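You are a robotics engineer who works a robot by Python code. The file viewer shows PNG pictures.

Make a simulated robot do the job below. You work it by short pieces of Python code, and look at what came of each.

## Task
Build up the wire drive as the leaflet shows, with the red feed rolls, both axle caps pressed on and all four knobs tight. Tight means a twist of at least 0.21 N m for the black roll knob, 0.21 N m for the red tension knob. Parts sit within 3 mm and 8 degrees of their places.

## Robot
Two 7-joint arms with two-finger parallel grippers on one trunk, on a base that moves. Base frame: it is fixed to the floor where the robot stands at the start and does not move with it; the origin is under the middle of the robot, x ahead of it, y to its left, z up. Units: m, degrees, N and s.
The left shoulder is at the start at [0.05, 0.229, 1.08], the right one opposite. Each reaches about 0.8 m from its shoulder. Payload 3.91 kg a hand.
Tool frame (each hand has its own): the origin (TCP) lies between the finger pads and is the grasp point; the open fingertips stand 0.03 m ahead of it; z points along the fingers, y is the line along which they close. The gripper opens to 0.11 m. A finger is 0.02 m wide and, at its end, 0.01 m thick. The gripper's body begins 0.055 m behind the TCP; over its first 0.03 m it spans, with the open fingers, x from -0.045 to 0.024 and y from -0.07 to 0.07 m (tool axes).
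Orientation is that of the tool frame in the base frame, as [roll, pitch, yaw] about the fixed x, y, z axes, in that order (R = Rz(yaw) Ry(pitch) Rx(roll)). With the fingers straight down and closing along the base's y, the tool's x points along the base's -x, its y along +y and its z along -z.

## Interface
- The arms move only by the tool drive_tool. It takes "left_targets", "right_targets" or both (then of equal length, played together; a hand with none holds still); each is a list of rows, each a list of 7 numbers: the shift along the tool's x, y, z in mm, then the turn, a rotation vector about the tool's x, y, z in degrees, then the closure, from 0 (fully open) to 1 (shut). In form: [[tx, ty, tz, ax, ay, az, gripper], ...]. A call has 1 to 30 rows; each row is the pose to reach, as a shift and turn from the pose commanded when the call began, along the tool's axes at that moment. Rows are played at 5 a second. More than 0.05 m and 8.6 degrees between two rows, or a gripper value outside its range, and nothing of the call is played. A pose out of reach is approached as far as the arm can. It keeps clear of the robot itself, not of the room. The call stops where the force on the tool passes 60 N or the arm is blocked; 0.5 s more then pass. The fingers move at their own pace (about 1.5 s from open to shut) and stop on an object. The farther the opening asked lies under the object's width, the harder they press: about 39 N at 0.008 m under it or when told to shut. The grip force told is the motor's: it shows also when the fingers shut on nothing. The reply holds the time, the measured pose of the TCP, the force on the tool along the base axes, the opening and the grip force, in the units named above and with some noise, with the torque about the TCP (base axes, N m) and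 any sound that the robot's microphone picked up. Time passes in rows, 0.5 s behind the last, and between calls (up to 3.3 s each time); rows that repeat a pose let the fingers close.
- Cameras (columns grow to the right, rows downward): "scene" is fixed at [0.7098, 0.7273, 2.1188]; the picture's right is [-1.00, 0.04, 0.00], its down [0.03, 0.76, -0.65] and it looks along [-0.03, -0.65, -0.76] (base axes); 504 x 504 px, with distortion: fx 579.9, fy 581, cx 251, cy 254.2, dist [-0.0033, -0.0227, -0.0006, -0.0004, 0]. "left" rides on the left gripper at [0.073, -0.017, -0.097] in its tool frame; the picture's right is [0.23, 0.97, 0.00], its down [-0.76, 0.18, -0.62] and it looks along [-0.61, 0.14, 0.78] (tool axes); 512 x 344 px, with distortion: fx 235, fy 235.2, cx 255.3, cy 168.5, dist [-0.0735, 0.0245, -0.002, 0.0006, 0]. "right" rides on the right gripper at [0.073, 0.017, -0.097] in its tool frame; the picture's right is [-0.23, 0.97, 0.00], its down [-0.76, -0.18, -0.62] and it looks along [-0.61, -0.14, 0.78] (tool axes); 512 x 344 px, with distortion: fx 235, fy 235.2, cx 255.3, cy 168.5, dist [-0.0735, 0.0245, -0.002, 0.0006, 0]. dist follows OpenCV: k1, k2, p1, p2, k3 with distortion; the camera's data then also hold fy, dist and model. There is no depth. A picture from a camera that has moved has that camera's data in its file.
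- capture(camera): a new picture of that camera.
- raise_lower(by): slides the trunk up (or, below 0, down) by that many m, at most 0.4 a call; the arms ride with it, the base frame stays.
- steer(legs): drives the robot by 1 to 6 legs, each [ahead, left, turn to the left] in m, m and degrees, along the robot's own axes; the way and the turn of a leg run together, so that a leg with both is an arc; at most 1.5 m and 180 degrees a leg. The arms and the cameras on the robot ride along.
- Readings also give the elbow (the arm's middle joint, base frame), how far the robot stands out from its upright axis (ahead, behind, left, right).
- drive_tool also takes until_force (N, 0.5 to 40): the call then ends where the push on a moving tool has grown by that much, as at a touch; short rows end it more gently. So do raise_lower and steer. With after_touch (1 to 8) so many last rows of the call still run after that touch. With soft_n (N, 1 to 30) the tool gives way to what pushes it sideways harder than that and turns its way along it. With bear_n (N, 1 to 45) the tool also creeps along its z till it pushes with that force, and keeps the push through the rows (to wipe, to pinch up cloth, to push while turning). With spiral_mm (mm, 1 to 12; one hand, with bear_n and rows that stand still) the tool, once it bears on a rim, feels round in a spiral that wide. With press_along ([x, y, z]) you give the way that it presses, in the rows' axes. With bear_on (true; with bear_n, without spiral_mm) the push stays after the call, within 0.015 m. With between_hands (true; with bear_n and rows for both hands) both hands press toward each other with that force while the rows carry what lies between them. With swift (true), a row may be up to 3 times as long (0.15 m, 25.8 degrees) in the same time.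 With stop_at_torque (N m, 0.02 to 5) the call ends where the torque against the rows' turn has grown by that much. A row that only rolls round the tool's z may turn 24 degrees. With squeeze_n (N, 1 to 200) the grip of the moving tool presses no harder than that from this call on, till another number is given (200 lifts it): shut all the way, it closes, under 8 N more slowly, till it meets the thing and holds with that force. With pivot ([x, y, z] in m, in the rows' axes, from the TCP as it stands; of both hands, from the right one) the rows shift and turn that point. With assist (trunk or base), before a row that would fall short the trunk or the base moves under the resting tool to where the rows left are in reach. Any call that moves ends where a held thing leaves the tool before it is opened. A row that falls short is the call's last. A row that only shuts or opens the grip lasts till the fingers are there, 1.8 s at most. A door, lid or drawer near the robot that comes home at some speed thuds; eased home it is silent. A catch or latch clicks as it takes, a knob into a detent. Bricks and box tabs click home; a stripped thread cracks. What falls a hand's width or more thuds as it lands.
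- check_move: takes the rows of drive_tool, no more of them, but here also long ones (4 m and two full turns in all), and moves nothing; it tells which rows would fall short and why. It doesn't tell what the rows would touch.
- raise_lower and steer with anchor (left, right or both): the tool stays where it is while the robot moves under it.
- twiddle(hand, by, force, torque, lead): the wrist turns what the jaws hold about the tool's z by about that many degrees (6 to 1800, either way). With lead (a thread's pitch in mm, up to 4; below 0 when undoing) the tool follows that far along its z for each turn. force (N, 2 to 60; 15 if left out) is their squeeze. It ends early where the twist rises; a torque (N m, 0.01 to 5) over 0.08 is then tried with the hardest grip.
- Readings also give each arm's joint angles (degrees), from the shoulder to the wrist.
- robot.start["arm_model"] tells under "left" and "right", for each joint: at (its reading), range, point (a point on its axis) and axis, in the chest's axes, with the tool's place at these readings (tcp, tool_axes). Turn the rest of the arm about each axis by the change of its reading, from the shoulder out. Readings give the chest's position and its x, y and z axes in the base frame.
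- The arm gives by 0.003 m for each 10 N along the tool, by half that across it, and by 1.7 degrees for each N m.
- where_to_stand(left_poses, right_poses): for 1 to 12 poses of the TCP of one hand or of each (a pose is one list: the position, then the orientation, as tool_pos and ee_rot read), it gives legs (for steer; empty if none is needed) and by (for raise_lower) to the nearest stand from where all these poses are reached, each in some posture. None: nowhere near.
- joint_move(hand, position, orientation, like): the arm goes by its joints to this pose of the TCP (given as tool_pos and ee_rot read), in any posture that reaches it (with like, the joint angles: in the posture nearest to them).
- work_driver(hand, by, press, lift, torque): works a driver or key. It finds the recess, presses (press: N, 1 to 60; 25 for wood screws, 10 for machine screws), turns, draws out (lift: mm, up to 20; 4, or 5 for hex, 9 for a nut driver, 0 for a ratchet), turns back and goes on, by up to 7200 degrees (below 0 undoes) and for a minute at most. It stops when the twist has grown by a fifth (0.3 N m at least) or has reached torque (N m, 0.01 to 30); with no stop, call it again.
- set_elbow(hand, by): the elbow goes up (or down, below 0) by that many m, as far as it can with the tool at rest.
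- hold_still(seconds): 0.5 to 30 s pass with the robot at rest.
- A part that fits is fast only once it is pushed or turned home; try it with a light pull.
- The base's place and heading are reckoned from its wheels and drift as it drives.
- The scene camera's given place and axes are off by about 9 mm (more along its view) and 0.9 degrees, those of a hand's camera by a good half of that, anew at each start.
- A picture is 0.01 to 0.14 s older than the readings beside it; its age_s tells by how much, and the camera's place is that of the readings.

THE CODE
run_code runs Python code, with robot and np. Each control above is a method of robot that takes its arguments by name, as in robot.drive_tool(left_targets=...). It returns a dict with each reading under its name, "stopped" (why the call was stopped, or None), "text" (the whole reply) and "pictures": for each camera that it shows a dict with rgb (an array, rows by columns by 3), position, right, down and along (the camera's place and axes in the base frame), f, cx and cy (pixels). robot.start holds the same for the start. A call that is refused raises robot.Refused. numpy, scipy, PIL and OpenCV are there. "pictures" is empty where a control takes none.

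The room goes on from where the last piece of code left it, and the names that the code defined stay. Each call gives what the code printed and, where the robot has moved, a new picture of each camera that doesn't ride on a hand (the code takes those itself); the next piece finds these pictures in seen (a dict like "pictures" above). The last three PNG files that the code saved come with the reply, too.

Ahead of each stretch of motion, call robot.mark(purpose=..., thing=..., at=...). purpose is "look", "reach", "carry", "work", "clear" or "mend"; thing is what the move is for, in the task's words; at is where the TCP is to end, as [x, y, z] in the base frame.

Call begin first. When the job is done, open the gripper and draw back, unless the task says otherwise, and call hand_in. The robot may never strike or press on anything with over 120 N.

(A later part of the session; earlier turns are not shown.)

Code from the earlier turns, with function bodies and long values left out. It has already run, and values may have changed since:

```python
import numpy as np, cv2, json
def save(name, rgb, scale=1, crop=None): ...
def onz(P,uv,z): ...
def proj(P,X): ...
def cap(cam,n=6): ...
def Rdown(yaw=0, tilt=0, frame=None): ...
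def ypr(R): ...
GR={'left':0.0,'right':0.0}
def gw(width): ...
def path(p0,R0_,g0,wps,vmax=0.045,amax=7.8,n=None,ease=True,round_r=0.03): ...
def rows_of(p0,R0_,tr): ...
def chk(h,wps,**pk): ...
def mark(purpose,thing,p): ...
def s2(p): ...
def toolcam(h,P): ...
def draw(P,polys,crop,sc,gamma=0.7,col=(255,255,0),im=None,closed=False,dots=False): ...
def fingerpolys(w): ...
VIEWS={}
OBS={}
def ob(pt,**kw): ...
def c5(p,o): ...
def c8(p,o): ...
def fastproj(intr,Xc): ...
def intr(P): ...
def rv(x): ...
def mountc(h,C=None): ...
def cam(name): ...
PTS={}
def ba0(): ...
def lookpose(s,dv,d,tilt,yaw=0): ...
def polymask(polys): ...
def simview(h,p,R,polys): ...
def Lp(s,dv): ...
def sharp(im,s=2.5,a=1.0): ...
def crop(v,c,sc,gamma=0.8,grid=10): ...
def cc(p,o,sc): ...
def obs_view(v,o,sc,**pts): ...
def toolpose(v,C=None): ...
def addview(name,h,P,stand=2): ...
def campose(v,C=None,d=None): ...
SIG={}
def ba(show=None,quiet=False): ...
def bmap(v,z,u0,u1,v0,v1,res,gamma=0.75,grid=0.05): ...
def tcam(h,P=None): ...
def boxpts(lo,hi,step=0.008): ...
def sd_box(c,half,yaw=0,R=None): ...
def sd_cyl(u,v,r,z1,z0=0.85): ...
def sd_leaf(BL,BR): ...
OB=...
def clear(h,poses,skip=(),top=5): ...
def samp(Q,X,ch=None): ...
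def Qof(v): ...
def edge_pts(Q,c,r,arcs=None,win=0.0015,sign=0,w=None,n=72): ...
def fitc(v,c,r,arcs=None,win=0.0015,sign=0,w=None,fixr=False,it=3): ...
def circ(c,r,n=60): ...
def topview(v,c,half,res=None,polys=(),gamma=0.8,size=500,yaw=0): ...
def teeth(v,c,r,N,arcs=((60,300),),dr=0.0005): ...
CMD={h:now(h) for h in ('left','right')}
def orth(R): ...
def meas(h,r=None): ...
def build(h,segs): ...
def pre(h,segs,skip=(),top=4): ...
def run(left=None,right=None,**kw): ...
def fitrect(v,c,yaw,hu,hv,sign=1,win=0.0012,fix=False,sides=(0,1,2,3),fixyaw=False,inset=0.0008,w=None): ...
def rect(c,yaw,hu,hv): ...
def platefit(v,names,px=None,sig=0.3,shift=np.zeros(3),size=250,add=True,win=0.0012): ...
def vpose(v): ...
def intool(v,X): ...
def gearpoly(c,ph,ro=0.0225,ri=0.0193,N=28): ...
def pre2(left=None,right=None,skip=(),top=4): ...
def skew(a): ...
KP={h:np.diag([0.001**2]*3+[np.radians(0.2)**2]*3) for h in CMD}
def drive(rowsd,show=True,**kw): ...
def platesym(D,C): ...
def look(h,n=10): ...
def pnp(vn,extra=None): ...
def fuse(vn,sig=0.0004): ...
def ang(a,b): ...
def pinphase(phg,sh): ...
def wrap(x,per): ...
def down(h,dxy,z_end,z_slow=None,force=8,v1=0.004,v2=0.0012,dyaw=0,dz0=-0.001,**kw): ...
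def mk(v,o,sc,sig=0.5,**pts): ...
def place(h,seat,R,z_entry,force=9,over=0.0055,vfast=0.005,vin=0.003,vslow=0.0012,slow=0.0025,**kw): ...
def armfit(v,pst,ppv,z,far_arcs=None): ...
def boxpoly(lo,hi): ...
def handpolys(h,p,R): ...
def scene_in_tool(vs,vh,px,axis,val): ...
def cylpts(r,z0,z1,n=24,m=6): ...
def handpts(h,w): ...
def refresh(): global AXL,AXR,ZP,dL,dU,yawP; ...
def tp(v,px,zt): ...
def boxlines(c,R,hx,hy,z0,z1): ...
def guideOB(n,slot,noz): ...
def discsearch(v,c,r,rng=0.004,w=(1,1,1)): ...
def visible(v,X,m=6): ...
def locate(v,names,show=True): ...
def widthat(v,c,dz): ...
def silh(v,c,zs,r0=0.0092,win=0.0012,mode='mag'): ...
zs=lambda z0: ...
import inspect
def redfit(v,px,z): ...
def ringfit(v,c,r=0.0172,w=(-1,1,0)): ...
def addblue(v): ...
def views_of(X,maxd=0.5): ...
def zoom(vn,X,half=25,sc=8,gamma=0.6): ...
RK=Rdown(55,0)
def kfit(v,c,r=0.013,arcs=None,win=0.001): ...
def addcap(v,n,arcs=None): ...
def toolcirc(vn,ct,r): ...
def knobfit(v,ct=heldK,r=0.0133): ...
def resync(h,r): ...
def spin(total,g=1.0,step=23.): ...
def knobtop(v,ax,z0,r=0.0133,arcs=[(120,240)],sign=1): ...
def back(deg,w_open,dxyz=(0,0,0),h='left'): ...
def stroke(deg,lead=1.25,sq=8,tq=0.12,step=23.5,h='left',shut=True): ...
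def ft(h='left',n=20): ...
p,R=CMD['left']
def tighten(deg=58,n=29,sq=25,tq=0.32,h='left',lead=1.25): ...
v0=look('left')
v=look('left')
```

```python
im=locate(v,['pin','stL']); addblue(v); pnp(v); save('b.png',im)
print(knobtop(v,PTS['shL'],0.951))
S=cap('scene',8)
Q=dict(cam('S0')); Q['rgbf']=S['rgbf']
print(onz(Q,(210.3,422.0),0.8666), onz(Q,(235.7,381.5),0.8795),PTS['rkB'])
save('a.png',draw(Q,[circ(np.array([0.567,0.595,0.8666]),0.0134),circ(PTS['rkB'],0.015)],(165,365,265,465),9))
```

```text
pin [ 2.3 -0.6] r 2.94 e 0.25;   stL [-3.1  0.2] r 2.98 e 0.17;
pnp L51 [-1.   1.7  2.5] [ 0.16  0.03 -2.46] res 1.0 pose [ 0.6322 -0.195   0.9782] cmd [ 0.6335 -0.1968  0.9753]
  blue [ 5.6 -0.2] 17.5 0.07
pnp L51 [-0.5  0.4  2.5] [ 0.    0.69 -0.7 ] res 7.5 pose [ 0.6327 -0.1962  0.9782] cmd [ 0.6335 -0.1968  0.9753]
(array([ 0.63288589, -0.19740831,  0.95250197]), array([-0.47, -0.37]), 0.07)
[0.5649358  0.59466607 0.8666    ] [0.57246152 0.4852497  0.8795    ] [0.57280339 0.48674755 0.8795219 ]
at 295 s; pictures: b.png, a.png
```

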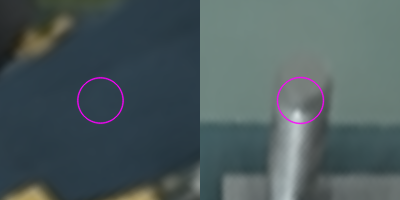

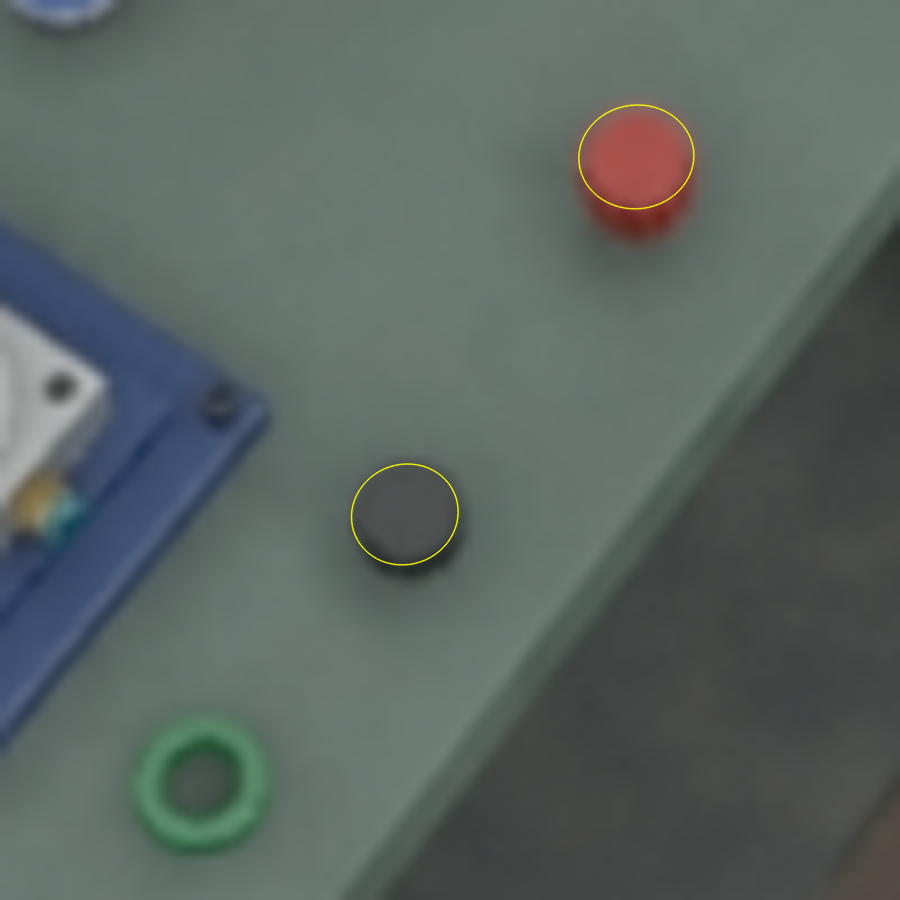

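```python
for n in ('pin','stL','blueA'): OBS[n].pop('L51',None)
VIEWS['L51']['d']=np.zeros(6)
OB['kL']=sd_cyl(PTS['shL'][0],PTS['shL'][1],0.014,0.9512)
p,R=CMD['left']
gK2=np.array([0.565,0.597,0.8895])
left=[('grip',gw(0.036)),dict(wps=[(p+[0,0,0.03],R,None),(p+[-0.01,0.05,0.06],Rdown(-56,0),gw(0.042)),(np.array([0.58,0.15,1.03]),Rdown(-5,0),gw(0.05)),(gK2+[0,-0.03,0.085],Rdown(52,0),gw(0.055)),(gK2+[0,0,0.035],RK,None),(gK2,None,None)],vmax=0.046)]
ok=pre2(left,None,skip=('bkB','kL'))
if ok:
    mark('reach','black roll knob',gK2)
    r=run(left)
    v=look('left'); save('a.png',crop(v,(130,0,400,230),4,gamma=0.6))
```

```text
23 rows; every row is in reach
   left 23 capL 2.4f, axL 8.1f, aircyl 11.0f, gW 12.7f
t 300.6 rows 23 stopped: None
   left [0.5758 0.6009 0.8898] ypr 54.08 0.35 -0.20 err [10.5  4.1  0.7] [ 0.19 -0.38 -0.96] F [-0.1 -0.2  0.2] T [0. 0. 0.] w 0.0547 ff 0.1 q [  69   95 -108   46  121  -64    8]
view L52
at 301 s; pictures: scene, a.png
```

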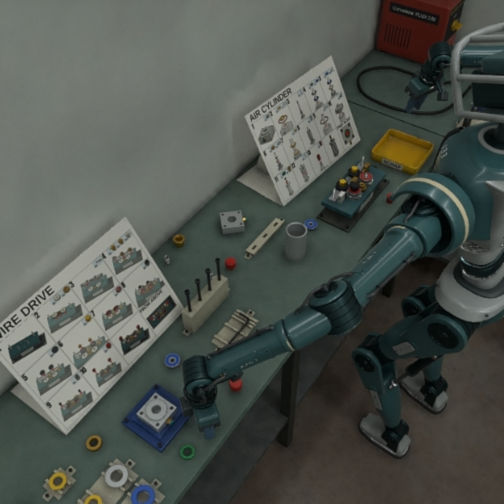

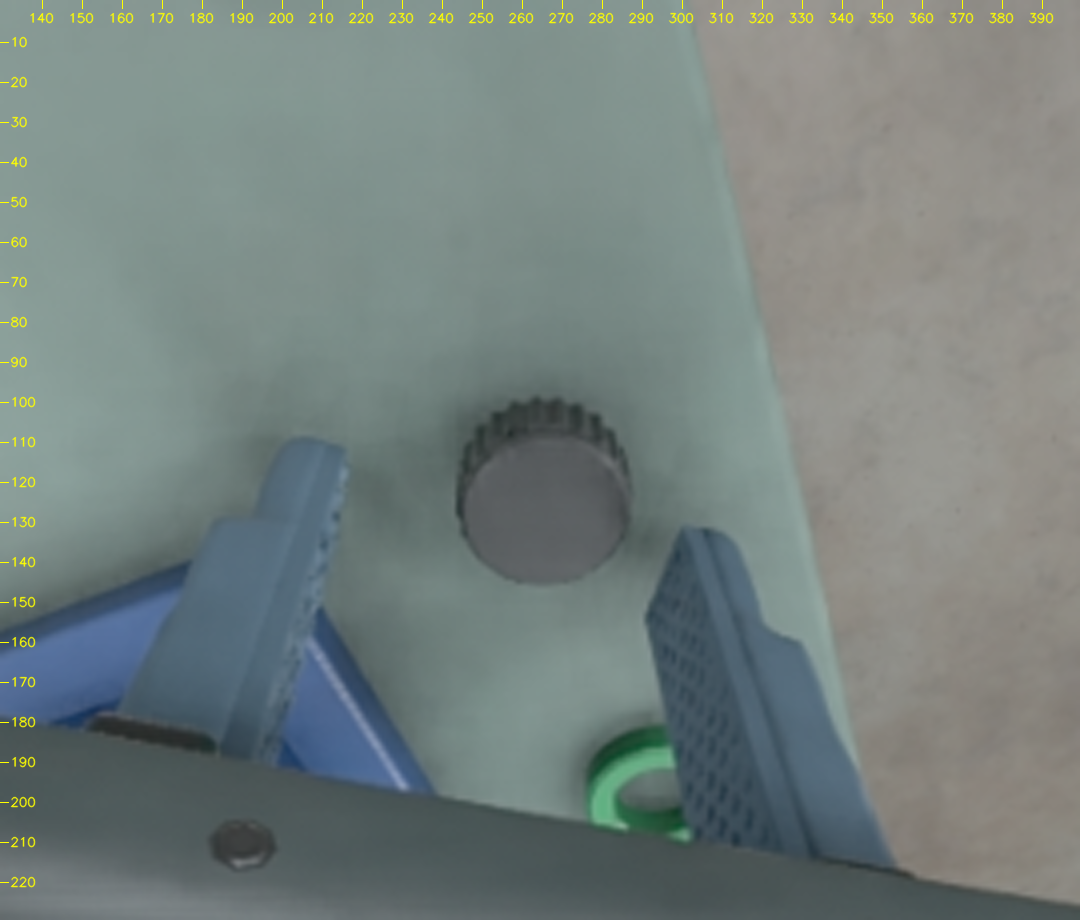

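```python
pv,Rv=vpose(v); print(pv,CMD['left'][0],ypr(CMD['left'][1]),ypr(Rv))
for zt in (0.020,0.0214,0.023):
    c0=onz(cam(v),(265.5,127),pv[2]-zt); c,r_,e=fitc(v,c0,0.013,win=0.0012); print(zt,round(r_*1e3,2),round(e,2),(intool(v,c)*1e3).round(2))
save('b.png',topview(v,c,0.02,polys=[circ(c,r_)],size=500,gamma=0.5))
```

```text
[0.57538785 0.60100662 0.89024623] [0.57532073 0.60095519 0.8902447 ] [54.06  0.36 -0.19] [54.05  0.37 -0.19]
0.02 13.0 0.12 [11.08  3.46 19.92]
0.0214 13.15 0.12 [10.36  3.7  21.32]
0.023 13.32 0.11 [ 9.56  3.96 22.93]
at 301 s; pictures: b.png
```

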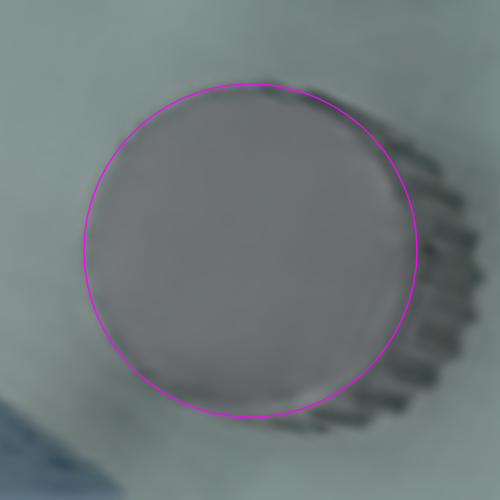

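```python
p,R=CMD['left']; RK2=Rdown(62,0)
g=p+R@np.array([0.0096,0.0037,0.0006])
hov=np.r_[PTS['shR'][:2]+[0.0,0.001],0.991]
left=[dict(wps=[(g,Rdown(54,0),gw(0.036))],n=3,ease=True),('grip',1.0),
      dict(wps=[(g+[0,0,0.04],None,None),(np.array([0.565,0.53,1.0]),None,None),(np.array([0.59,0.05,1.035]),RK2,None),(np.r_[hov[:2]+[0,0.035],1.025],None,None),(hov,None,None)],vmax=0.047)]
ok=pre2(left,None,skip=('bkB',))
if ok:
    mark('carry','black roll knob',hov)
    r=run(left,squeeze_n=25)
    v=look('left'); save('a.png',crop(v,(0,0,512,260),2,grid=50))
```

```text
26 rows; every row is in reach
   left 26 aircyl 4.4f, shR 18.3f, capR 25.2f, fR 29.6f
t 307.2 rows 26 stopped: None
   left [ 0.6357 -0.2702  0.9934] ypr 62.18 -0.14 -0.22 err [ 2.9 -3.2  1.8] [-0.18 -0.08  0.14] F [-0.7  0.2 -0.1] T [ 0.03 -0.03  0.  ] w 0.027 ff 22.8 q [ 81   4 -84  92  81 -96 160]
view L53
at 307 s; pictures: scene, a.png
```

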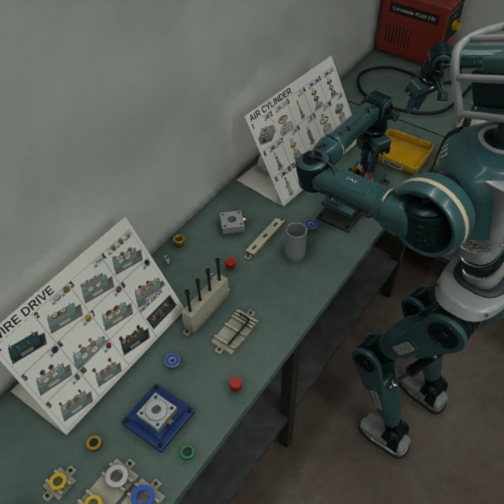

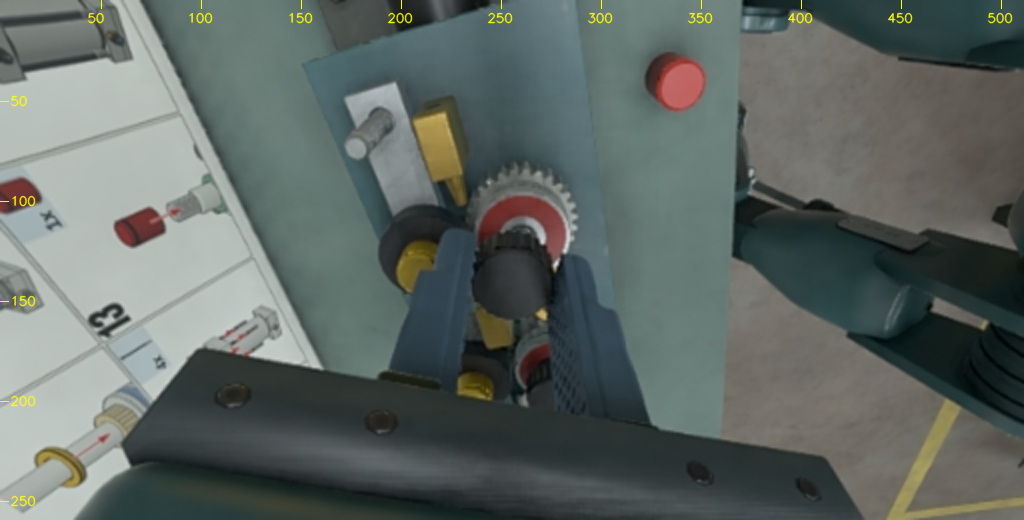

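```python
OB.pop('bkB',None)
PTS['ringR']=np.r_[PTS['shR'][:2],0.9314]; PTS['ringL']=np.r_[PTS['shL'][:2],0.9314]
def addring(v,n,arcs=[(-75,75)],win=0.004):
    c,rr,e=fitc(v,PTS[n],0.0173,w=(-1,1,0),arcs=arcs,win=win,fixr=True); print('  ',n,((c-PTS[n])*1e3).round(1)[:2],round(e,2)); ob(n,**{v:proj(cam(v),c)}); SIG[(n,v)]=0.3
    return topview(v,c,0.022,polys=[circ(c,rr)],size=200,gamma=0.5)
i1=addring(v,'ringR'); im=locate(v,['stR','redcyl']); i1=addring(v,'ringR',win=0.001); pnp(v)
save('b.png',np.hstack([i1,im]))
for zt in (0.021,0.022,0.023):
    c=knobfit(v,np.array([-0.0008,0,zt])); print((intool(v,c)*1e3).round(2),((c-PTS['shR'])*1e3).round(2))
ct=intool(v,knobfit(v,np.array([-0.0008,0,0.0222])))
save('a.png',draw(cam(v),[toolcirc(v,ct,0.0133),toolcirc(v,ct+[0,0,0.012],0.014)],(228,105,285,165),9,gamma=0.5))
```

```text
ringR [0.3 3.4] 0.04
   stR [0.4 3.2] r 3.06 e 0.04;   redcyl [1.  3.1] r 10.42 e 0.03;
pnp L53 [-0.2 -3.2 -0. ] [-0.07  0.16 -0.02] res 1.1 pose [ 0.6351 -0.2736  0.9927] cmd [ 0.6352 -0.2695  0.9926]
   ringR [-0.1  0.2] 0.04
pnp L53 [-0.2 -3.2 -0. ] [-0.07  0.16 -0.02] res 1.1 pose [ 0.6351 -0.2736  0.9927] cmd [ 0.6352 -0.2695  0.9926]
[-0.82  0.3  21.  ] [ 2.61 -3.71 28.99]
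[-1.54  0.52 22.  ] [ 2.75 -2.98 27.99]
[-2.24  0.74 22.99] [ 2.88 -2.26 26.99]
at 307 s; pictures: b.png, a.png
```

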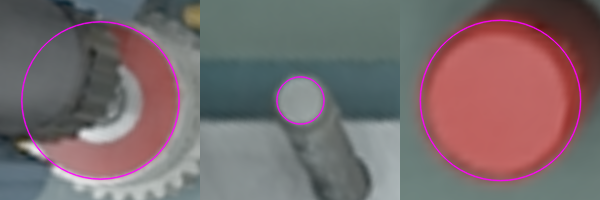

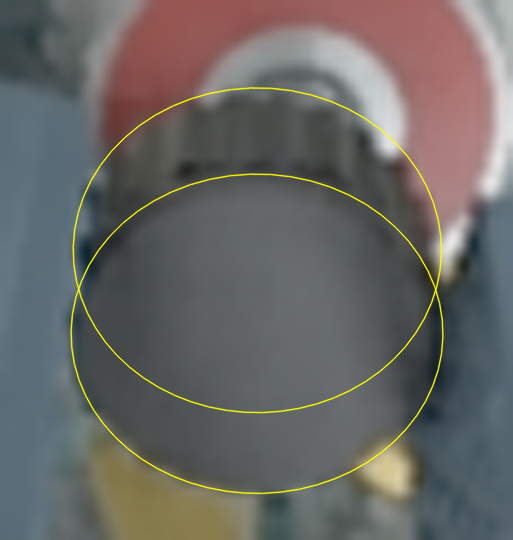

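```python
fuse(v,0.0002)
heldK2=np.array([-0.0011,0.0003,0.0215])
seat=np.r_[PTS['shR'][:2]+[-0.0003,-0.0002],0.9505]-RK2@heldK2
print(CMD['left'][0],seat)
mark('carry','black roll knob',seat+[0,0,0.006])
r=run([dict(wps=[(np.r_[seat[:2],0.9875],RK2,None)],vmax=0.003,ease=False),dict(wps=[(seat+[0,0,0.001],None,None)],vmax=0.0018,ease=False)],until_force=5)
v=look('left'); i1=addring(v,'ringR',win=0.003,arcs=[(-60,60)]); im=locate(v,['stR','redcyl']); save('b.png',np.hstack([i1,im]))
c=knobfit(v,heldK2); print((intool(v,c)*1e3).round(2),c,((c-PTS['shR'])*1e3).round(2), knobtop(v,PTS['shR'],0.956))
save('a.png',draw(cam(v),[toolcirc(v,heldK2,0.0133),toolcirc(v,heldK2+[0,0,0.012],0.014)],(180,60,330,200),6,gamma=0.5))
```

```text
[ 0.63507965 -0.27329878  0.99258868] [ 0.63200133 -0.27036743  0.972     ]
t 309.9 rows 12 stopped: stopped in row 11 (left hand): the force on the tool changed by as much as was asked; the commanded pose now lies on the row's line, as far along as the tool got
   left [ 0.6323 -0.2671  0.978 ] ypr 62.15 -0.44 -0.41 err [0.3 2.3 0. ] [-0.56 -0.16  0.13] F [ 0.9 -2.5  0.3] T [-0.03  0.   -0.02] w 0.027 ff 22.4 q [ 79   5 -85  93  79 -94 160]
view L54
   ringR [0.1 2.1] 0.03
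   stR [0.6 1.8] r 3.03 e 0.05;   redcyl [0.8 1.6] r 10.48 e 0.02;
pnp L54 [-0.2 -1.7 -0.5] [-0.05  0.15 -0.06] res 1.4 pose [ 0.6321 -0.2698  0.9779] cmd [ 0.632  -0.2703  0.9784]
[-0.94 -0.19 21.5 ] [ 0.6327135  -0.26926475  0.95640291] [ 0.16 -0.21 13.7 ] (array([ 0.63264179, -0.26907871,  0.95616524]), array([ 0.09, -0.02]), 0.15)
at 310 s; pictures: scene, b.png, a.png
```

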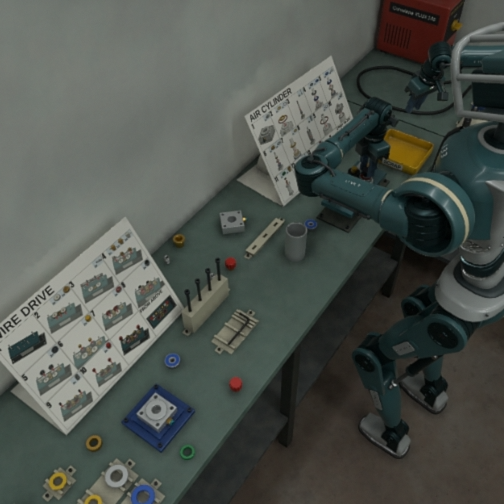

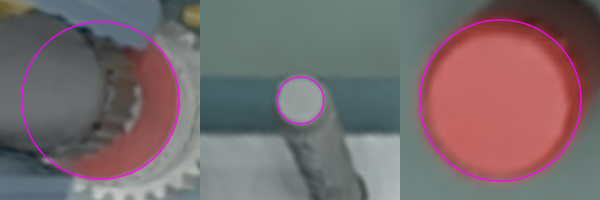

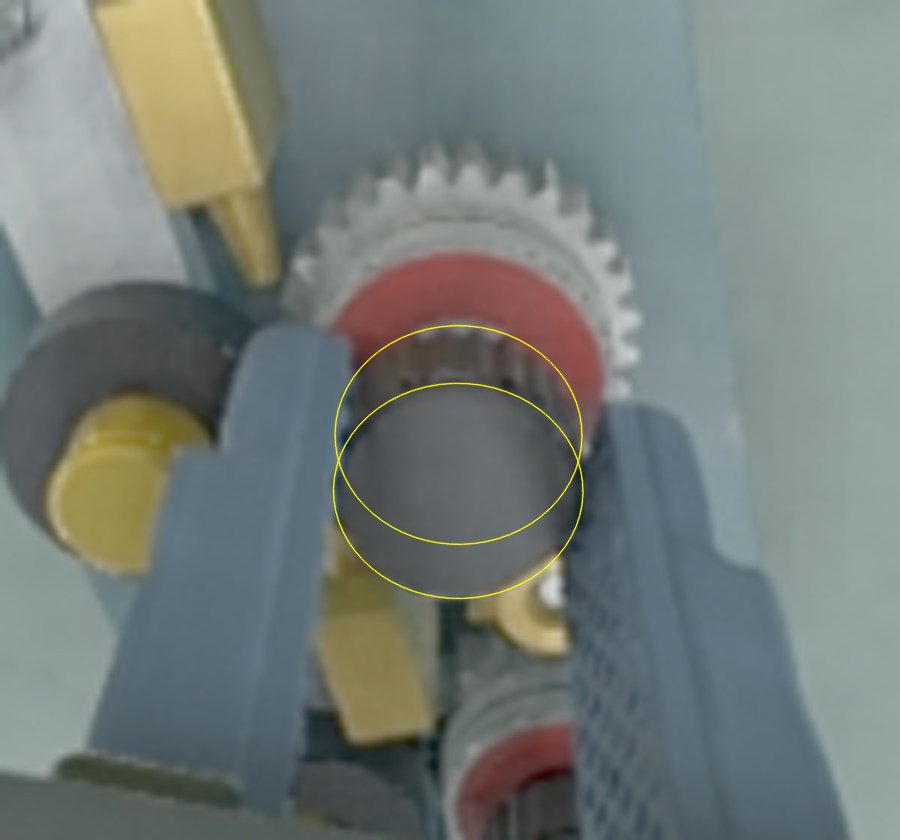

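```python
fuse(v,0.0002); p,R=CMD['left']
print(clear('left',[(np.r_[PTS['shR'][:2],0.975],Rdown(y,0),gw(0.034)) for y in range(62,-300,-15)]))
def first_stroke(deg,e,dxy=(0,0),bear=4,tq=0.2,h='left'):
    p,R=CMD[h]; e=np.r_[e[:2],0]*1000; d=R.T@np.r_[dxy,0]*1000; rows=[]
    for w in spin(deg):
        s=e-rv([0,0,np.radians(w[5])])@e+d; rows.append([s[0],s[1],0,0,0,w[5],1.0])
    r=robot.drive_tool(**{h+'_targets':rows},bear_n=bear,stop_at_torque=tq); resync(h,r); return r
mark('work','black roll knob',p+[0,0,-0.001])
r=first_stroke(320,np.array([-0.001,0.0]),dxy=(0.0001,-0.0003))
v=look('left'); i1=addring(v,'ringR',win=0.003,arcs=[(-60,60)]); im=locate(v,['stR','redcyl']); save('b.png',np.hstack([i1,im]))
print(knobtop(v,PTS['shR'],0.955)); save('a.png',crop(v,(0,0,512,260),2,grid=50))
```

```text
capR 2.9f, axR 8.1f, gC 8.6f, gO 9.9f, shR 12.2f
t 313.8 stopped: None
  > left joints allow a turn about the tool's z of: [10.0, -340.0]
   left [ 0.6328 -0.2671  0.976 ] ypr 102.12 -0.39 0.07 F [ 0.5 -4.1  1.7] T [-0.03 -0.01  0.02] w 0.027 ff 22.5 q [  84    5  -91   93   84  -88 -160]
view L55
   ringR [-0.2  3. ] 0.02
   stR [-0.4  2.7] r 2.94 e 0.04;   redcyl [0.8 2.8] r 10.40 e 0.06;
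pnp L55 [ 0.4 -2.7 -0. ] [-0.09  0.26  0.07] res 1.0 pose [ 0.6331 -0.2698  0.976 ] cmd [ 0.6328 -0.2671  0.976 ]
(array([ 0.6326545 , -0.26900464,  0.95485278]), array([0.1 , 0.05]), 0.06)
at 314 s; pictures: scene, b.png, a.png
```

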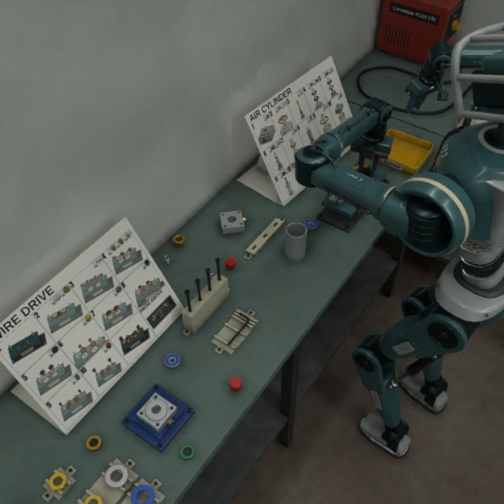

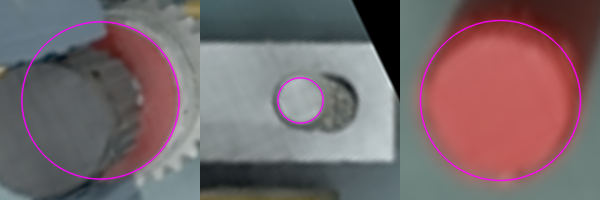

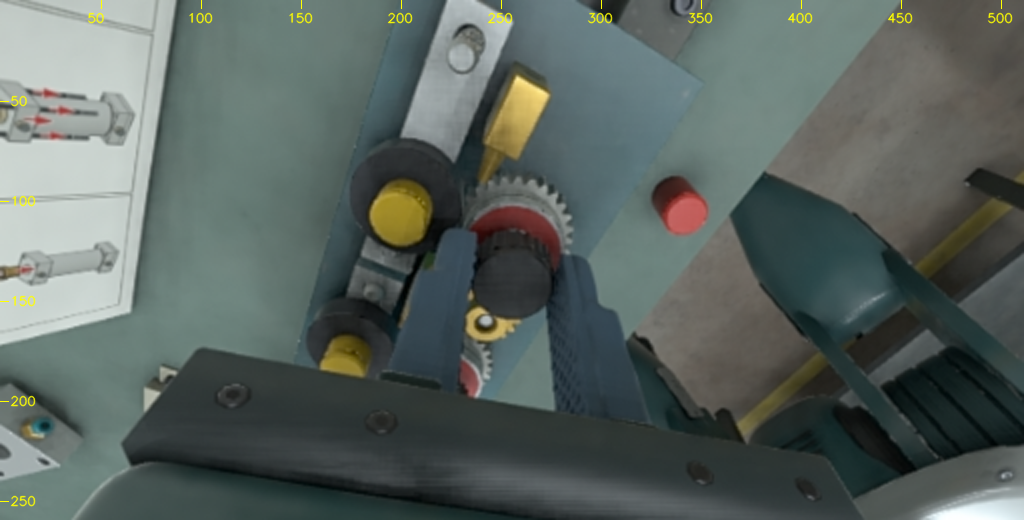

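```python
fuse(v,0.0002); p,R=CMD['left']
CMD['left']=(p+[0,0.0006,-0.0002],R)
mark('work','black roll knob',np.r_[PTS['shR'][:2],0.975])
tot=320
for i in range(3):
    p,R=CMD['left']
    r=back(315,0.034,[-0.0003,0,0.0003] if i==0 else [0,0,0.001])
    r=stroke(315,sq=15,tq=0.16)
    if r['stopped']: break
v=look('left'); i1=addring(v,'ringR',win=0.003,arcs=[(-60,60)]); im=locate(v,['stR','redcyl']); save('b.png',np.hstack([i1,im]))
print(knobtop(v,PTS['shR'],0.952))
```

```text
t 317.9 rows 16 stopped: None
   left [ 0.6325 -0.2671  0.9757] ypr 57.04 -0.27 -0.06 err [-0.6  2.2 -1.1] [ 0.26 -0.04 -0.09] F [0.4 0.  0.2] T [-0.02 -0.02 -0.02] w 0.034 ff 0.2 q [  72    4  -77   93   72 -102  153]
t 322.1 stopped: None
  > left joints allow a turn about the tool's z of: [10.0, -340.0]
   left [ 0.6315 -0.2683  0.9748] ypr 101.84 -0.62 -0.01 F [ 0.8 -5.6  0.6] T [-0.04 -0.01  0.02] w 0.0262 ff 15.2 q [  85    5  -92   93   85  -88 -160]
   turned 315.3
t 326.5 rows 16 stopped: None
   left [ 0.6323 -0.2658  0.9752] ypr 57.39 -0.10 0.14 err [-0.9  2.5 -0.4] [0.3  0.17 0.56] F [ 0.5 -0.4 -0.3] T [ 0.01 -0.02  0.04] w 0.0343 ff 0.2 q [  71    4  -77   93   71 -102  153]
t 330.7 stopped: None
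  > left joints allow a turn about the tool's z of: [10.0, -340.0]
   left [ 0.6323 -0.2671  0.9732] ypr 101.62 -0.16 0.08 F [-3.   0.6  0.3] T [0.09 0.12 0.  ] w 0.0268 ff 13.4 q [  84    5  -92   93   84  -88 -160]
   turned 315.5
t 334.8 rows 16 stopped: None
   left [ 0.6329 -0.2655  0.9738] ypr 57.29 -0.02 -0.19 err [ 0.3  1.7 -0.9] [ 0.02 -0.35  0.67] F [ 1.1  0.7 -1. ] T [ 0.04 -0.01 -0.01] w 0.0337 ff 0.1 q [  71    4  -77   93   71 -102  153]
t 339.2 stopped: None
  > left joints allow a turn about the tool's z of: [10.0, -340.0]
   left [ 0.6321 -0.2668  0.9741] ypr 102.23 -0.29 -0.06 F [ 0.  -0.9  0.4] T [-0.07  0.04  0.04] w 0.0273 ff 14.3 q [  84    5  -91   93   84  -88 -159]
   turned 314.8
view L56
   ringR [-0.6  2.4] 0.04
   stR [-0.6  2. ] r 2.98 e 0.03;   redcyl [0.4 2.3] r 10.35 e 0.04;
pnp L56 [ 0.6 -2.  -0.2] [-0.11  0.21  0.06] res 1.2 pose [ 0.6329 -0.269   0.9737] cmd [ 0.6326 -0.2671  0.9736]
(array([ 0.63258609, -0.26903876,  0.95159856]), array([0.03, 0.02]), 0.06)
at 339 s; pictures: scene, b.png
```

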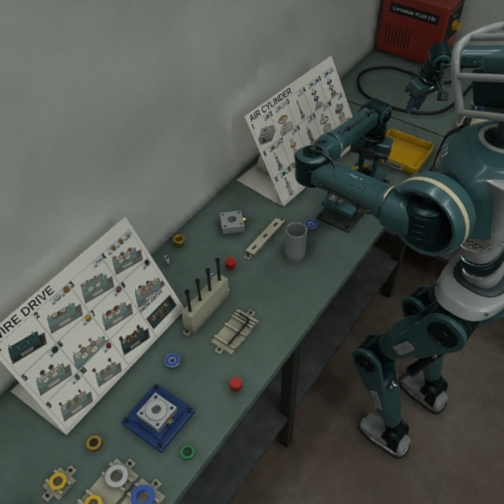

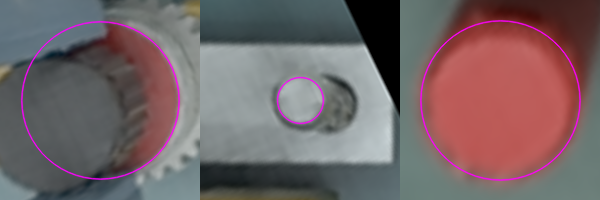

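```python
fuse(v,0.0002); p,R=CMD['left']
r=back(315,0.034,np.r_[PTS['shR'][:2]-p[:2],0.0014])
r=stroke(300,sq=200,tq=0.27,step=11.5)
```

```text
t 343.1 rows 16 stopped: None
   left [ 0.6328 -0.2676  0.9756] ypr 57.44 -0.11 -0.02 err [-0.1  1.8  1. ] [ 0.08 -0.05  0.17] F [-0.5 -0.7  0.2] T [ 0.03 -0.03 -0.01] w 0.0344 ff 0.0 q [  71    4  -77   93   72 -102  153]
t 350.6 stopped: stopped in row 24 (left hand): the torque grew by the amount asked; the commanded pose is now the measured one
  > left joints allow a turn about the tool's z of: [90.0, -260.0]
  > stopped in row 24 (left hand): the torque grew by the amount asked; the commanded pose is now the measured one
   left [ 0.6331 -0.2683  0.9744] ypr 179.07 -0.13 0.14 F [0.4 0.  0.4] T [ 0.03 -0.03 -0.16] w 0.0255 ff 38.9 q [ 83   5 -90  93  83 -90 -83]
   turned 238.3
at 351 s; pictures: scene
```

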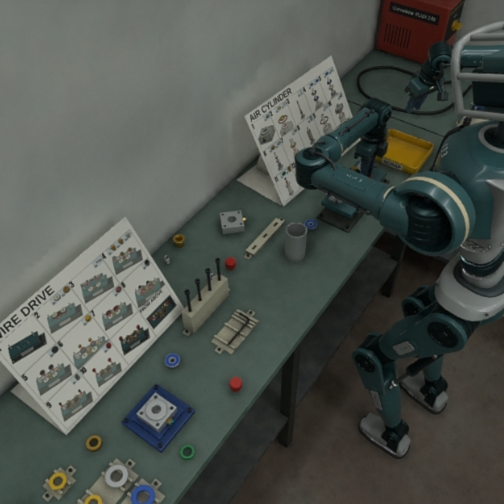

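```python
r=tighten(deg=20,n=6,sq=200,tq=0.6)
```

```text
t 352.8 stopped: None
  > left joints allow a turn about the tool's z of: [70.0, -280.0]
   left [ 0.6333 -0.2681  0.9746] ypr 160.10 -0.18 0.31 F [-0.4  0.8 -0.3] T [-0.07  0.04  0.33] w 0.0255 ff 38.8 q [  83    5  -90   93   83  -89 -102]
   turned 19.0
at 353 s; pictures: scene
```

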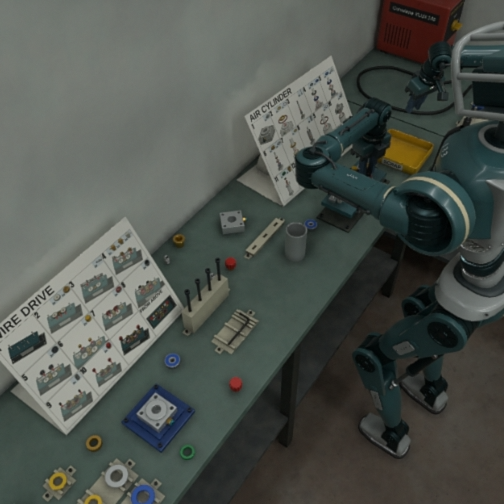

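```python
OB['kR']=sd_cyl(PTS['shR'][0],PTS['shR'][1],0.014,0.9512)
vv='L40'
for z in (0.868,0.870,0.872):
    c0=onz(cam(vv),(393,86),z); print(z,c0)
c0=onz(cam(vv),(393,86),0.870)
save('a.png',np.hstack([crop(vv,(355,55,415,110),10),cv2.resize(topview(vv,c0,0.02,polys=[circ(c0,0.008),circ(c0,0.0055)],size=550),(550,550))]))
for yaw in range(-60,121,15):
    print(yaw,clear('left',[(np.array([0.8187,0.257,z]),Rdown(yaw,0),gw(0.035)) for z in (0.886,0.92,0.96)]))
```

```text
0.868 [0.81689651 0.25785309 0.868     ]
0.87 [0.81654285 0.25655151 0.87      ]
0.872 [0.81618919 0.25524993 0.872     ]
-60 bolt1 -4.7c, bolt0 4.0c, sprB 10.0f, bolt2 11.6c, block 15.8f
-45 bolt0 -0.0c, bolt1 6.8c, sprB 10.7f, rkA 20.5f, block 20.6f
-30 bolt0 -1.7c, sprB 11.1f, rkA 18.0f, block 25.7f, bolt1 27.9c
-15 bolt0 8.2c, sprB 10.4f, rkA 19.4f, block 25.5f, bolt1 34.9b
0 sprB 9.8f, bolt0 15.5b, rkA 18.4f, block 20.7f, bolt1 23.2b
15 sprB 9.3f, bolt0 9.8b, block 12.8f, rkA 18.8f, bolt1 20.3b
30 bolt0 -1.8b, block 6.1f, sprB 8.9f, rkA 23.3f, bolt1 24.7b
45 bolt0 -5.2b, block 1.2f, sprB 8.6f, bolt1 23.7b, rkA 30.5f
60 bolt0 -3.3b, block 0.8f, sprB 8.5f, bolt1 19.8b, rkA 37.9f
75 bolt0 -5.2b, block 1.3f, sprB 8.7f, bolt1 26.1b, rkA 42.7f
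90 bolt0 -2.0b, block 2.0f, sprB 9.0f, bolt1 27.7b, rkA 40.2f
105 bolt0 8.8b, sprB 9.5f, block 9.5f, bolt1 28.5b, rkA 34.4f
120 bolt0 -1.2b, sprB 10.0f, block 15.8f, rkA 26.5f, bolt1 33.2b
at 353 s; pictures: a.png
```

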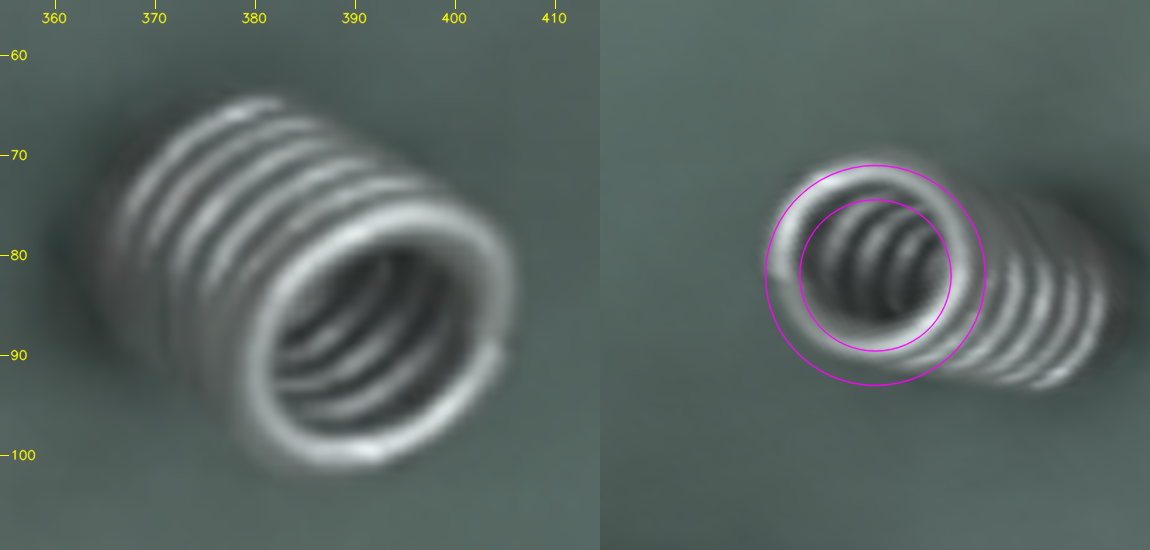

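```python
src=inspect.getsource(path).replace("round_r=0.03):","round_r=0.03,alim=8.5):").replace("<8.5 for","<alim for")
exec(src)
p,R=CMD['left']; CMD['left']=(p,R@rv([0,0,np.radians(0.55)])); p,R=CMD['left']
mark('clear','black roll knob',p+[0,0,0.03])
r=run([('grip',gw(0.034)),dict(wps=[(p+[0,0,0.03],Rdown(160,0),None)],n=2,ease=False)])
p,R=CMD['left']
gS=np.array([0.8175,0.2578,0.888])
left=[dict(wps=[(p+[0,0,0.004],Rdown(161,0),None)],n=1,ease=False),dict(wps=[(p+[0.0,0.05,0.035],Rdown(200,0),None),(np.array([0.72,0.0,1.045]),Rdown(300,0),None),(np.array([0.80,0.17,1.02]),Rdown(358,0),gw(0.036)),(gS+[0.002,-0.008,0.075],None,None),(gS+[0,0,0.035],None,None),(gS,None,None)],vmax=0.04,amax=17,alim=23)]
ok=pre2(left,None,skip=('sprB','kR'))
```

```text
t 354.0 rows 3 stopped: None
   left [ 0.6326 -0.2659  1.0046] ypr 159.91 -0.07 0.27 err [-0.6  2.8  0.1] [-0.32 -0.03 -0.05] F [-0.8  0.6  0.1] T [-0.01 -0.02 -0.04] w 0.0338 ff 0.1 q [  86    5  -88   94   86  -92 -102]
20 rows; left hand would fall short: row 14, 15, 16, 17, 18, 19, 20 (row 14: joint 7 at its end (1 is at the shoulder); short by 0.019 m and 154.0 degrees; another posture of the arm reaches the last pose; with assist the robot looks for a place from which the rows are in reach)
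   left 20 bolt0 14.7b, rkA 18.7f, block 20.1f, bolt1 22.9b
at 354 s; pictures: scene
```

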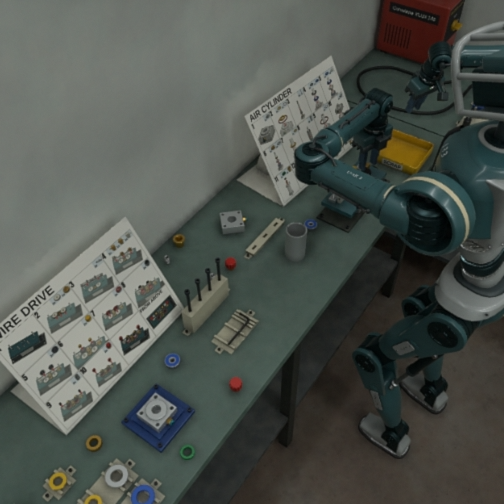

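```python
_rows_of=rows_of
def rows_of(p0,R0_,tr):
    rows=[list(x) for x in _rows_of(p0,R0_,tr)]; prev=np.zeros(3)
    for w in rows:
        a=np.array(w[3:6]); n=np.linalg.norm(a)
        if n>1e-6:
            b=a*(n-360)/n
            if np.linalg.norm(b-prev)<np.linalg.norm(a-prev): a=b
        w[3:6]=[float(x) for x in a]; prev=a
    return rows
ok=pre2(left,None,skip=('sprB','kR'))
print(np.round(rows_of(*CMD['left'],build('left',left)),1))
```

```text
20 rows; every row is in reach
   left 20 bolt0 14.7b, rkA 18.7f, block 20.1f, bolt1 22.9b
[[ 0.000e+00  0.000e+00 -4.000e+00  2.000e-01 -1.000e-01 -1.000e+00
   7.000e-01]
 [-3.700e+00 -1.010e+01 -1.070e+01  2.000e-01 -1.000e-01 -9.400e+00
   7.000e-01]
 [-1.040e+01 -2.880e+01 -2.310e+01  2.000e-01 -1.000e-01 -2.460e+01
   7.000e-01]
 [-1.580e+01 -5.570e+01 -3.380e+01  2.000e-01 -0.000e+00 -4.140e+01
   7.000e-01]
 [-1.560e+01 -8.940e+01 -3.640e+01  3.000e-01  0.000e+00 -5.820e+01
   7.000e-01]
 [-1.420e+01 -1.288e+02 -3.740e+01  3.000e-01  1.000e-01 -7.500e+01
   7.000e-01]
 [-1.290e+01 -1.681e+02 -3.850e+01  3.000e-01  1.000e-01 -9.180e+01
   7.000e-01]
 [-1.150e+01 -2.075e+02 -3.950e+01  2.000e-01  1.000e-01 -1.087e+02
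   7.000e-01]
 [-1.020e+01 -2.469e+02 -4.060e+01  2.000e-01  2.000e-01 -1.255e+02
   7.000e-01]
 [-8.200e+00 -2.862e+02 -4.000e+01  2.000e-01  2.000e-01 -1.417e+02
   7.000e-01]
 [-5.000e+00 -3.253e+02 -3.580e+01  2.000e-01  3.000e-01 -1.538e+02
   7.000e-01]
 [-1.500e+00 -3.644e+02 -3.070e+01  2.000e-01  3.000e-01 -1.659e+02
   7.000e-01]
 [ 2.000e+00 -4.035e+02 -2.560e+01  2.000e-01  3.000e-01 -1.780e+02
   7.000e-01]
 [ 5.500e+00 -4.425e+02 -2.050e+01  1.000e-01  4.000e-01 -1.901e+02
   7.000e-01]
 [ 6.200e+00 -4.789e+02 -8.500e+00  1.000e-01  4.000e-01 -1.980e+02
   7.000e-01]
 [ 3.000e+00 -5.117e+02  1.300e+01  1.000e-01  4.000e-01 -1.980e+02
   7.000e-01]
 [-6.000e-01 -5.430e+02  3.610e+01  1.000e-01  4.000e-01 -1.980e+02
   7.000e-01]
 [-4.900e+00 -5.554e+02  7.110e+01  1.000e-01  4.000e-01 -1.980e+02
   7.000e-01]
 [-6.000e+00 -5.571e+02  1.006e+02  1.000e-01  4.000e-01 -1.980e+02
   7.000e-01]
 [-6.000e+00 -5.572e+02  1.145e+02  1.000e-01  4.000e-01 -1.980e+02
   7.000e-01]]
at 354 s; pictures: scene
```

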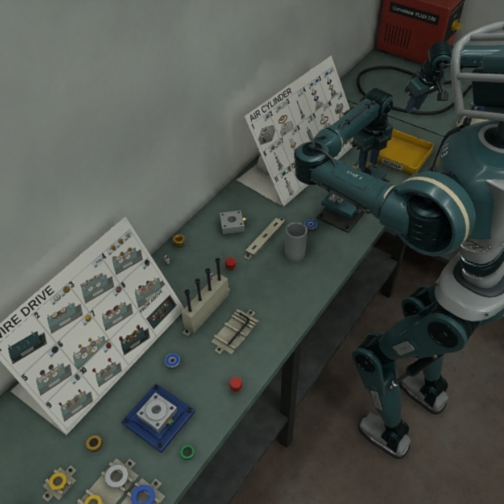

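```python
mark('reach','spring',gS)
r=run(left)
v=look('left'); save('a.png',crop(v,(170,60,360,230),5,gamma=0.7))
```

```text
Traceback (most recent call last):
  File "code153", line 2, in <module>
    r=run(left)
  File "code27", line 47, in run
    return drive({h:rows_of(*CMD[h],t+[t[-1]]*(n-len(t))) for h,t in trs.items()},**kw)
  File "code37", line 6, in drive
    r=robot.drive_tool(**args,**kw); LOG.append(r)
Refused: row 3 steps farther than a row can; nothing moved
at 354 s; pictures: scene
```

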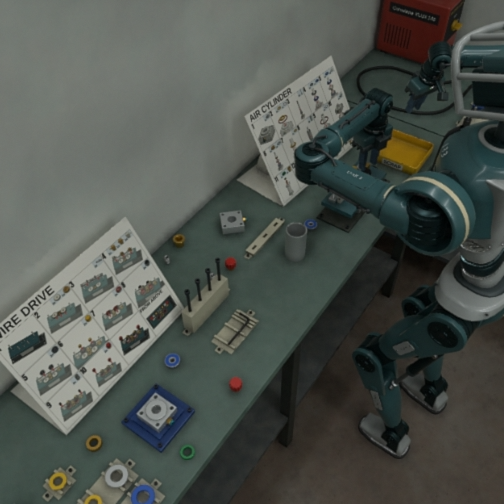

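```python
left=[dict(wps=[(p+[0.0,0.04,0.035],Rdown(190,0),None),(np.array([0.72,-0.01,1.045]),Rdown(290,0),None),(np.array([0.80,0.17,1.02]),Rdown(350,0),gw(0.036)),(gS+[0.002,-0.008,0.075],Rdown(358,0),None),(gS+[0,0,0.035],None,None),(gS,None,None)],vmax=0.04,amax=8.3)]
print(len(build('left',left)))
ok=pre2(left,None,skip=('sprB','kR'))
if ok:
    mark('reach','spring',gS)
    r=run(left)
    v=look('left'); save('a.png',crop(v,(170,60,360,230),5,gamma=0.7))
```

```text
29
29 rows; every row is in reach
   left 29 bolt0 14.7b, rkA 18.7f, block 20.1f, bolt1 22.9b
t 360.3 rows 29 stopped: None
   left [0.8175 0.258  0.8886] ypr -1.72 0.24 0.06 err [-1.   0.5  1.6] [-0.03 -0.22  0.24] F [0.1 0.6 0.4] T [-0.03 -0.01  0.  ] w 0.0357 ff 0.0 q [ 69  66 -85  73  86 -74  16]
view L57
at 360 s; pictures: scene, a.png
```

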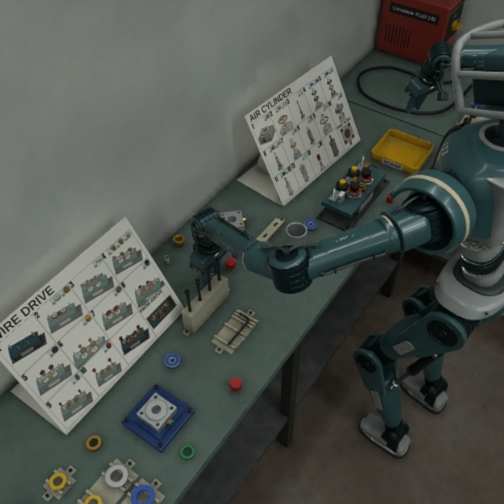

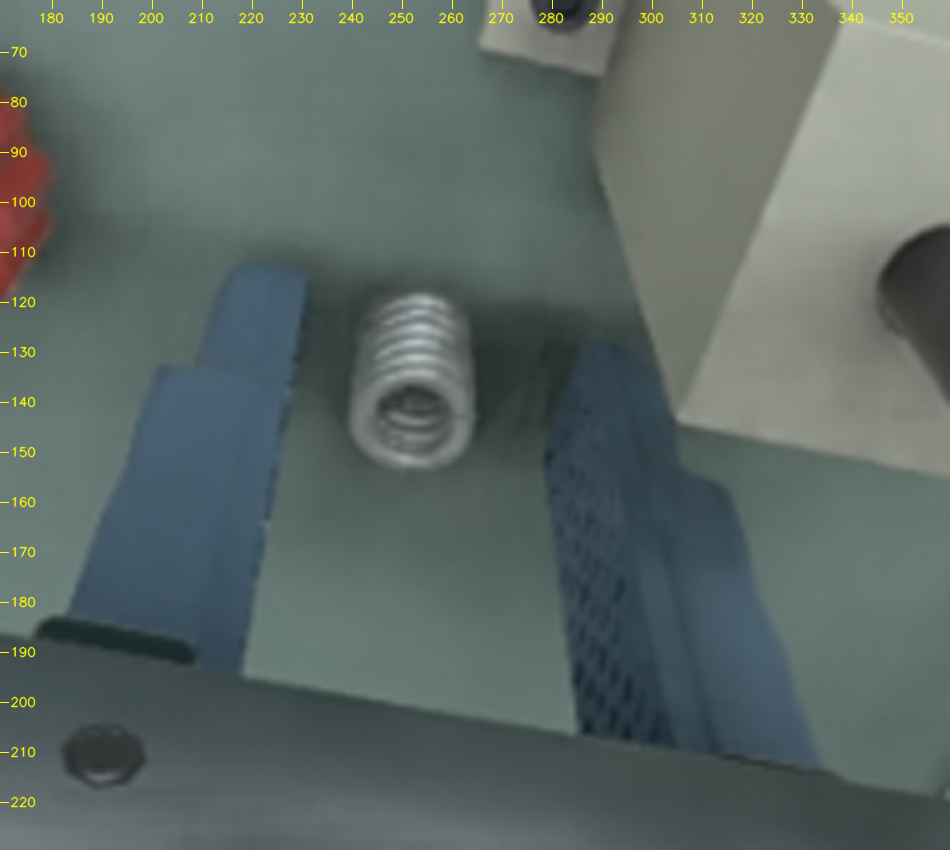

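```python
ims=[]
for vn,px in (('L40',(392.5,87.7)),('L57',(252.3,143.3))):
    for z in (0.868,0.870,0.872):
        c0=onz(cam(vn),px,z); c,r_,e=fitc(vn,c0,0.0052,sign=1,win=0.0008); c2,r2,e2=fitc(vn,c0,0.0077,sign=-1,win=0.0008,arcs=[(60,300)])
        print(vn,z,c.round(4),round(r_*1e3,2),c2.round(4),round(r2*1e3,2),(intool(vn,c)*1e3).round(2),(intool(vn,c2)*1e3).round(2))
    ims.append(topview(vn,c,0.012,polys=[circ(c,r_),circ(c2,r2)],size=400))
save('b.png',np.hstack(ims)); save('c.png',crop('L57',(0,0,512,344),2,grid=50))
```

```text
L40 0.868 [0.818  0.2582 0.868 ] 5.9 [0.8181 0.2583 0.868 ] 7.11 [52.6  63.85 18.44] [52.55 64.   18.44]
L40 0.87 [0.8177 0.2569 0.87  ] 5.81 [0.8177 0.257  0.87  ] 6.99 [52.97 62.54 16.45] [52.93 62.68 16.44]
L40 0.872 [0.8173 0.2556 0.872 ] 5.71 [0.8173 0.2557 0.872 ] 6.88 [53.35 61.23 14.45] [53.3  61.37 14.45]
L57 0.868 [0.8193 0.2565 0.868 ] 5.36 [0.8185 0.2561 0.868 ] 8.11 [-2.76 -1.71 21.39] [-2.02 -2.09 21.39]
L57 0.87 [0.8181 0.2563 0.87  ] 5.28 [0.8173 0.2559 0.87  ] 7.99 [-1.53 -1.97 19.39] [-0.79 -2.35 19.39]
L57 0.872 [0.8168 0.256  0.872 ] 5.19 [0.8161 0.2557 0.872 ] 7.86 [-0.3  -2.23 17.38] [ 0.44 -2.61 17.38]
at 360 s; pictures: b.png, c.png
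```

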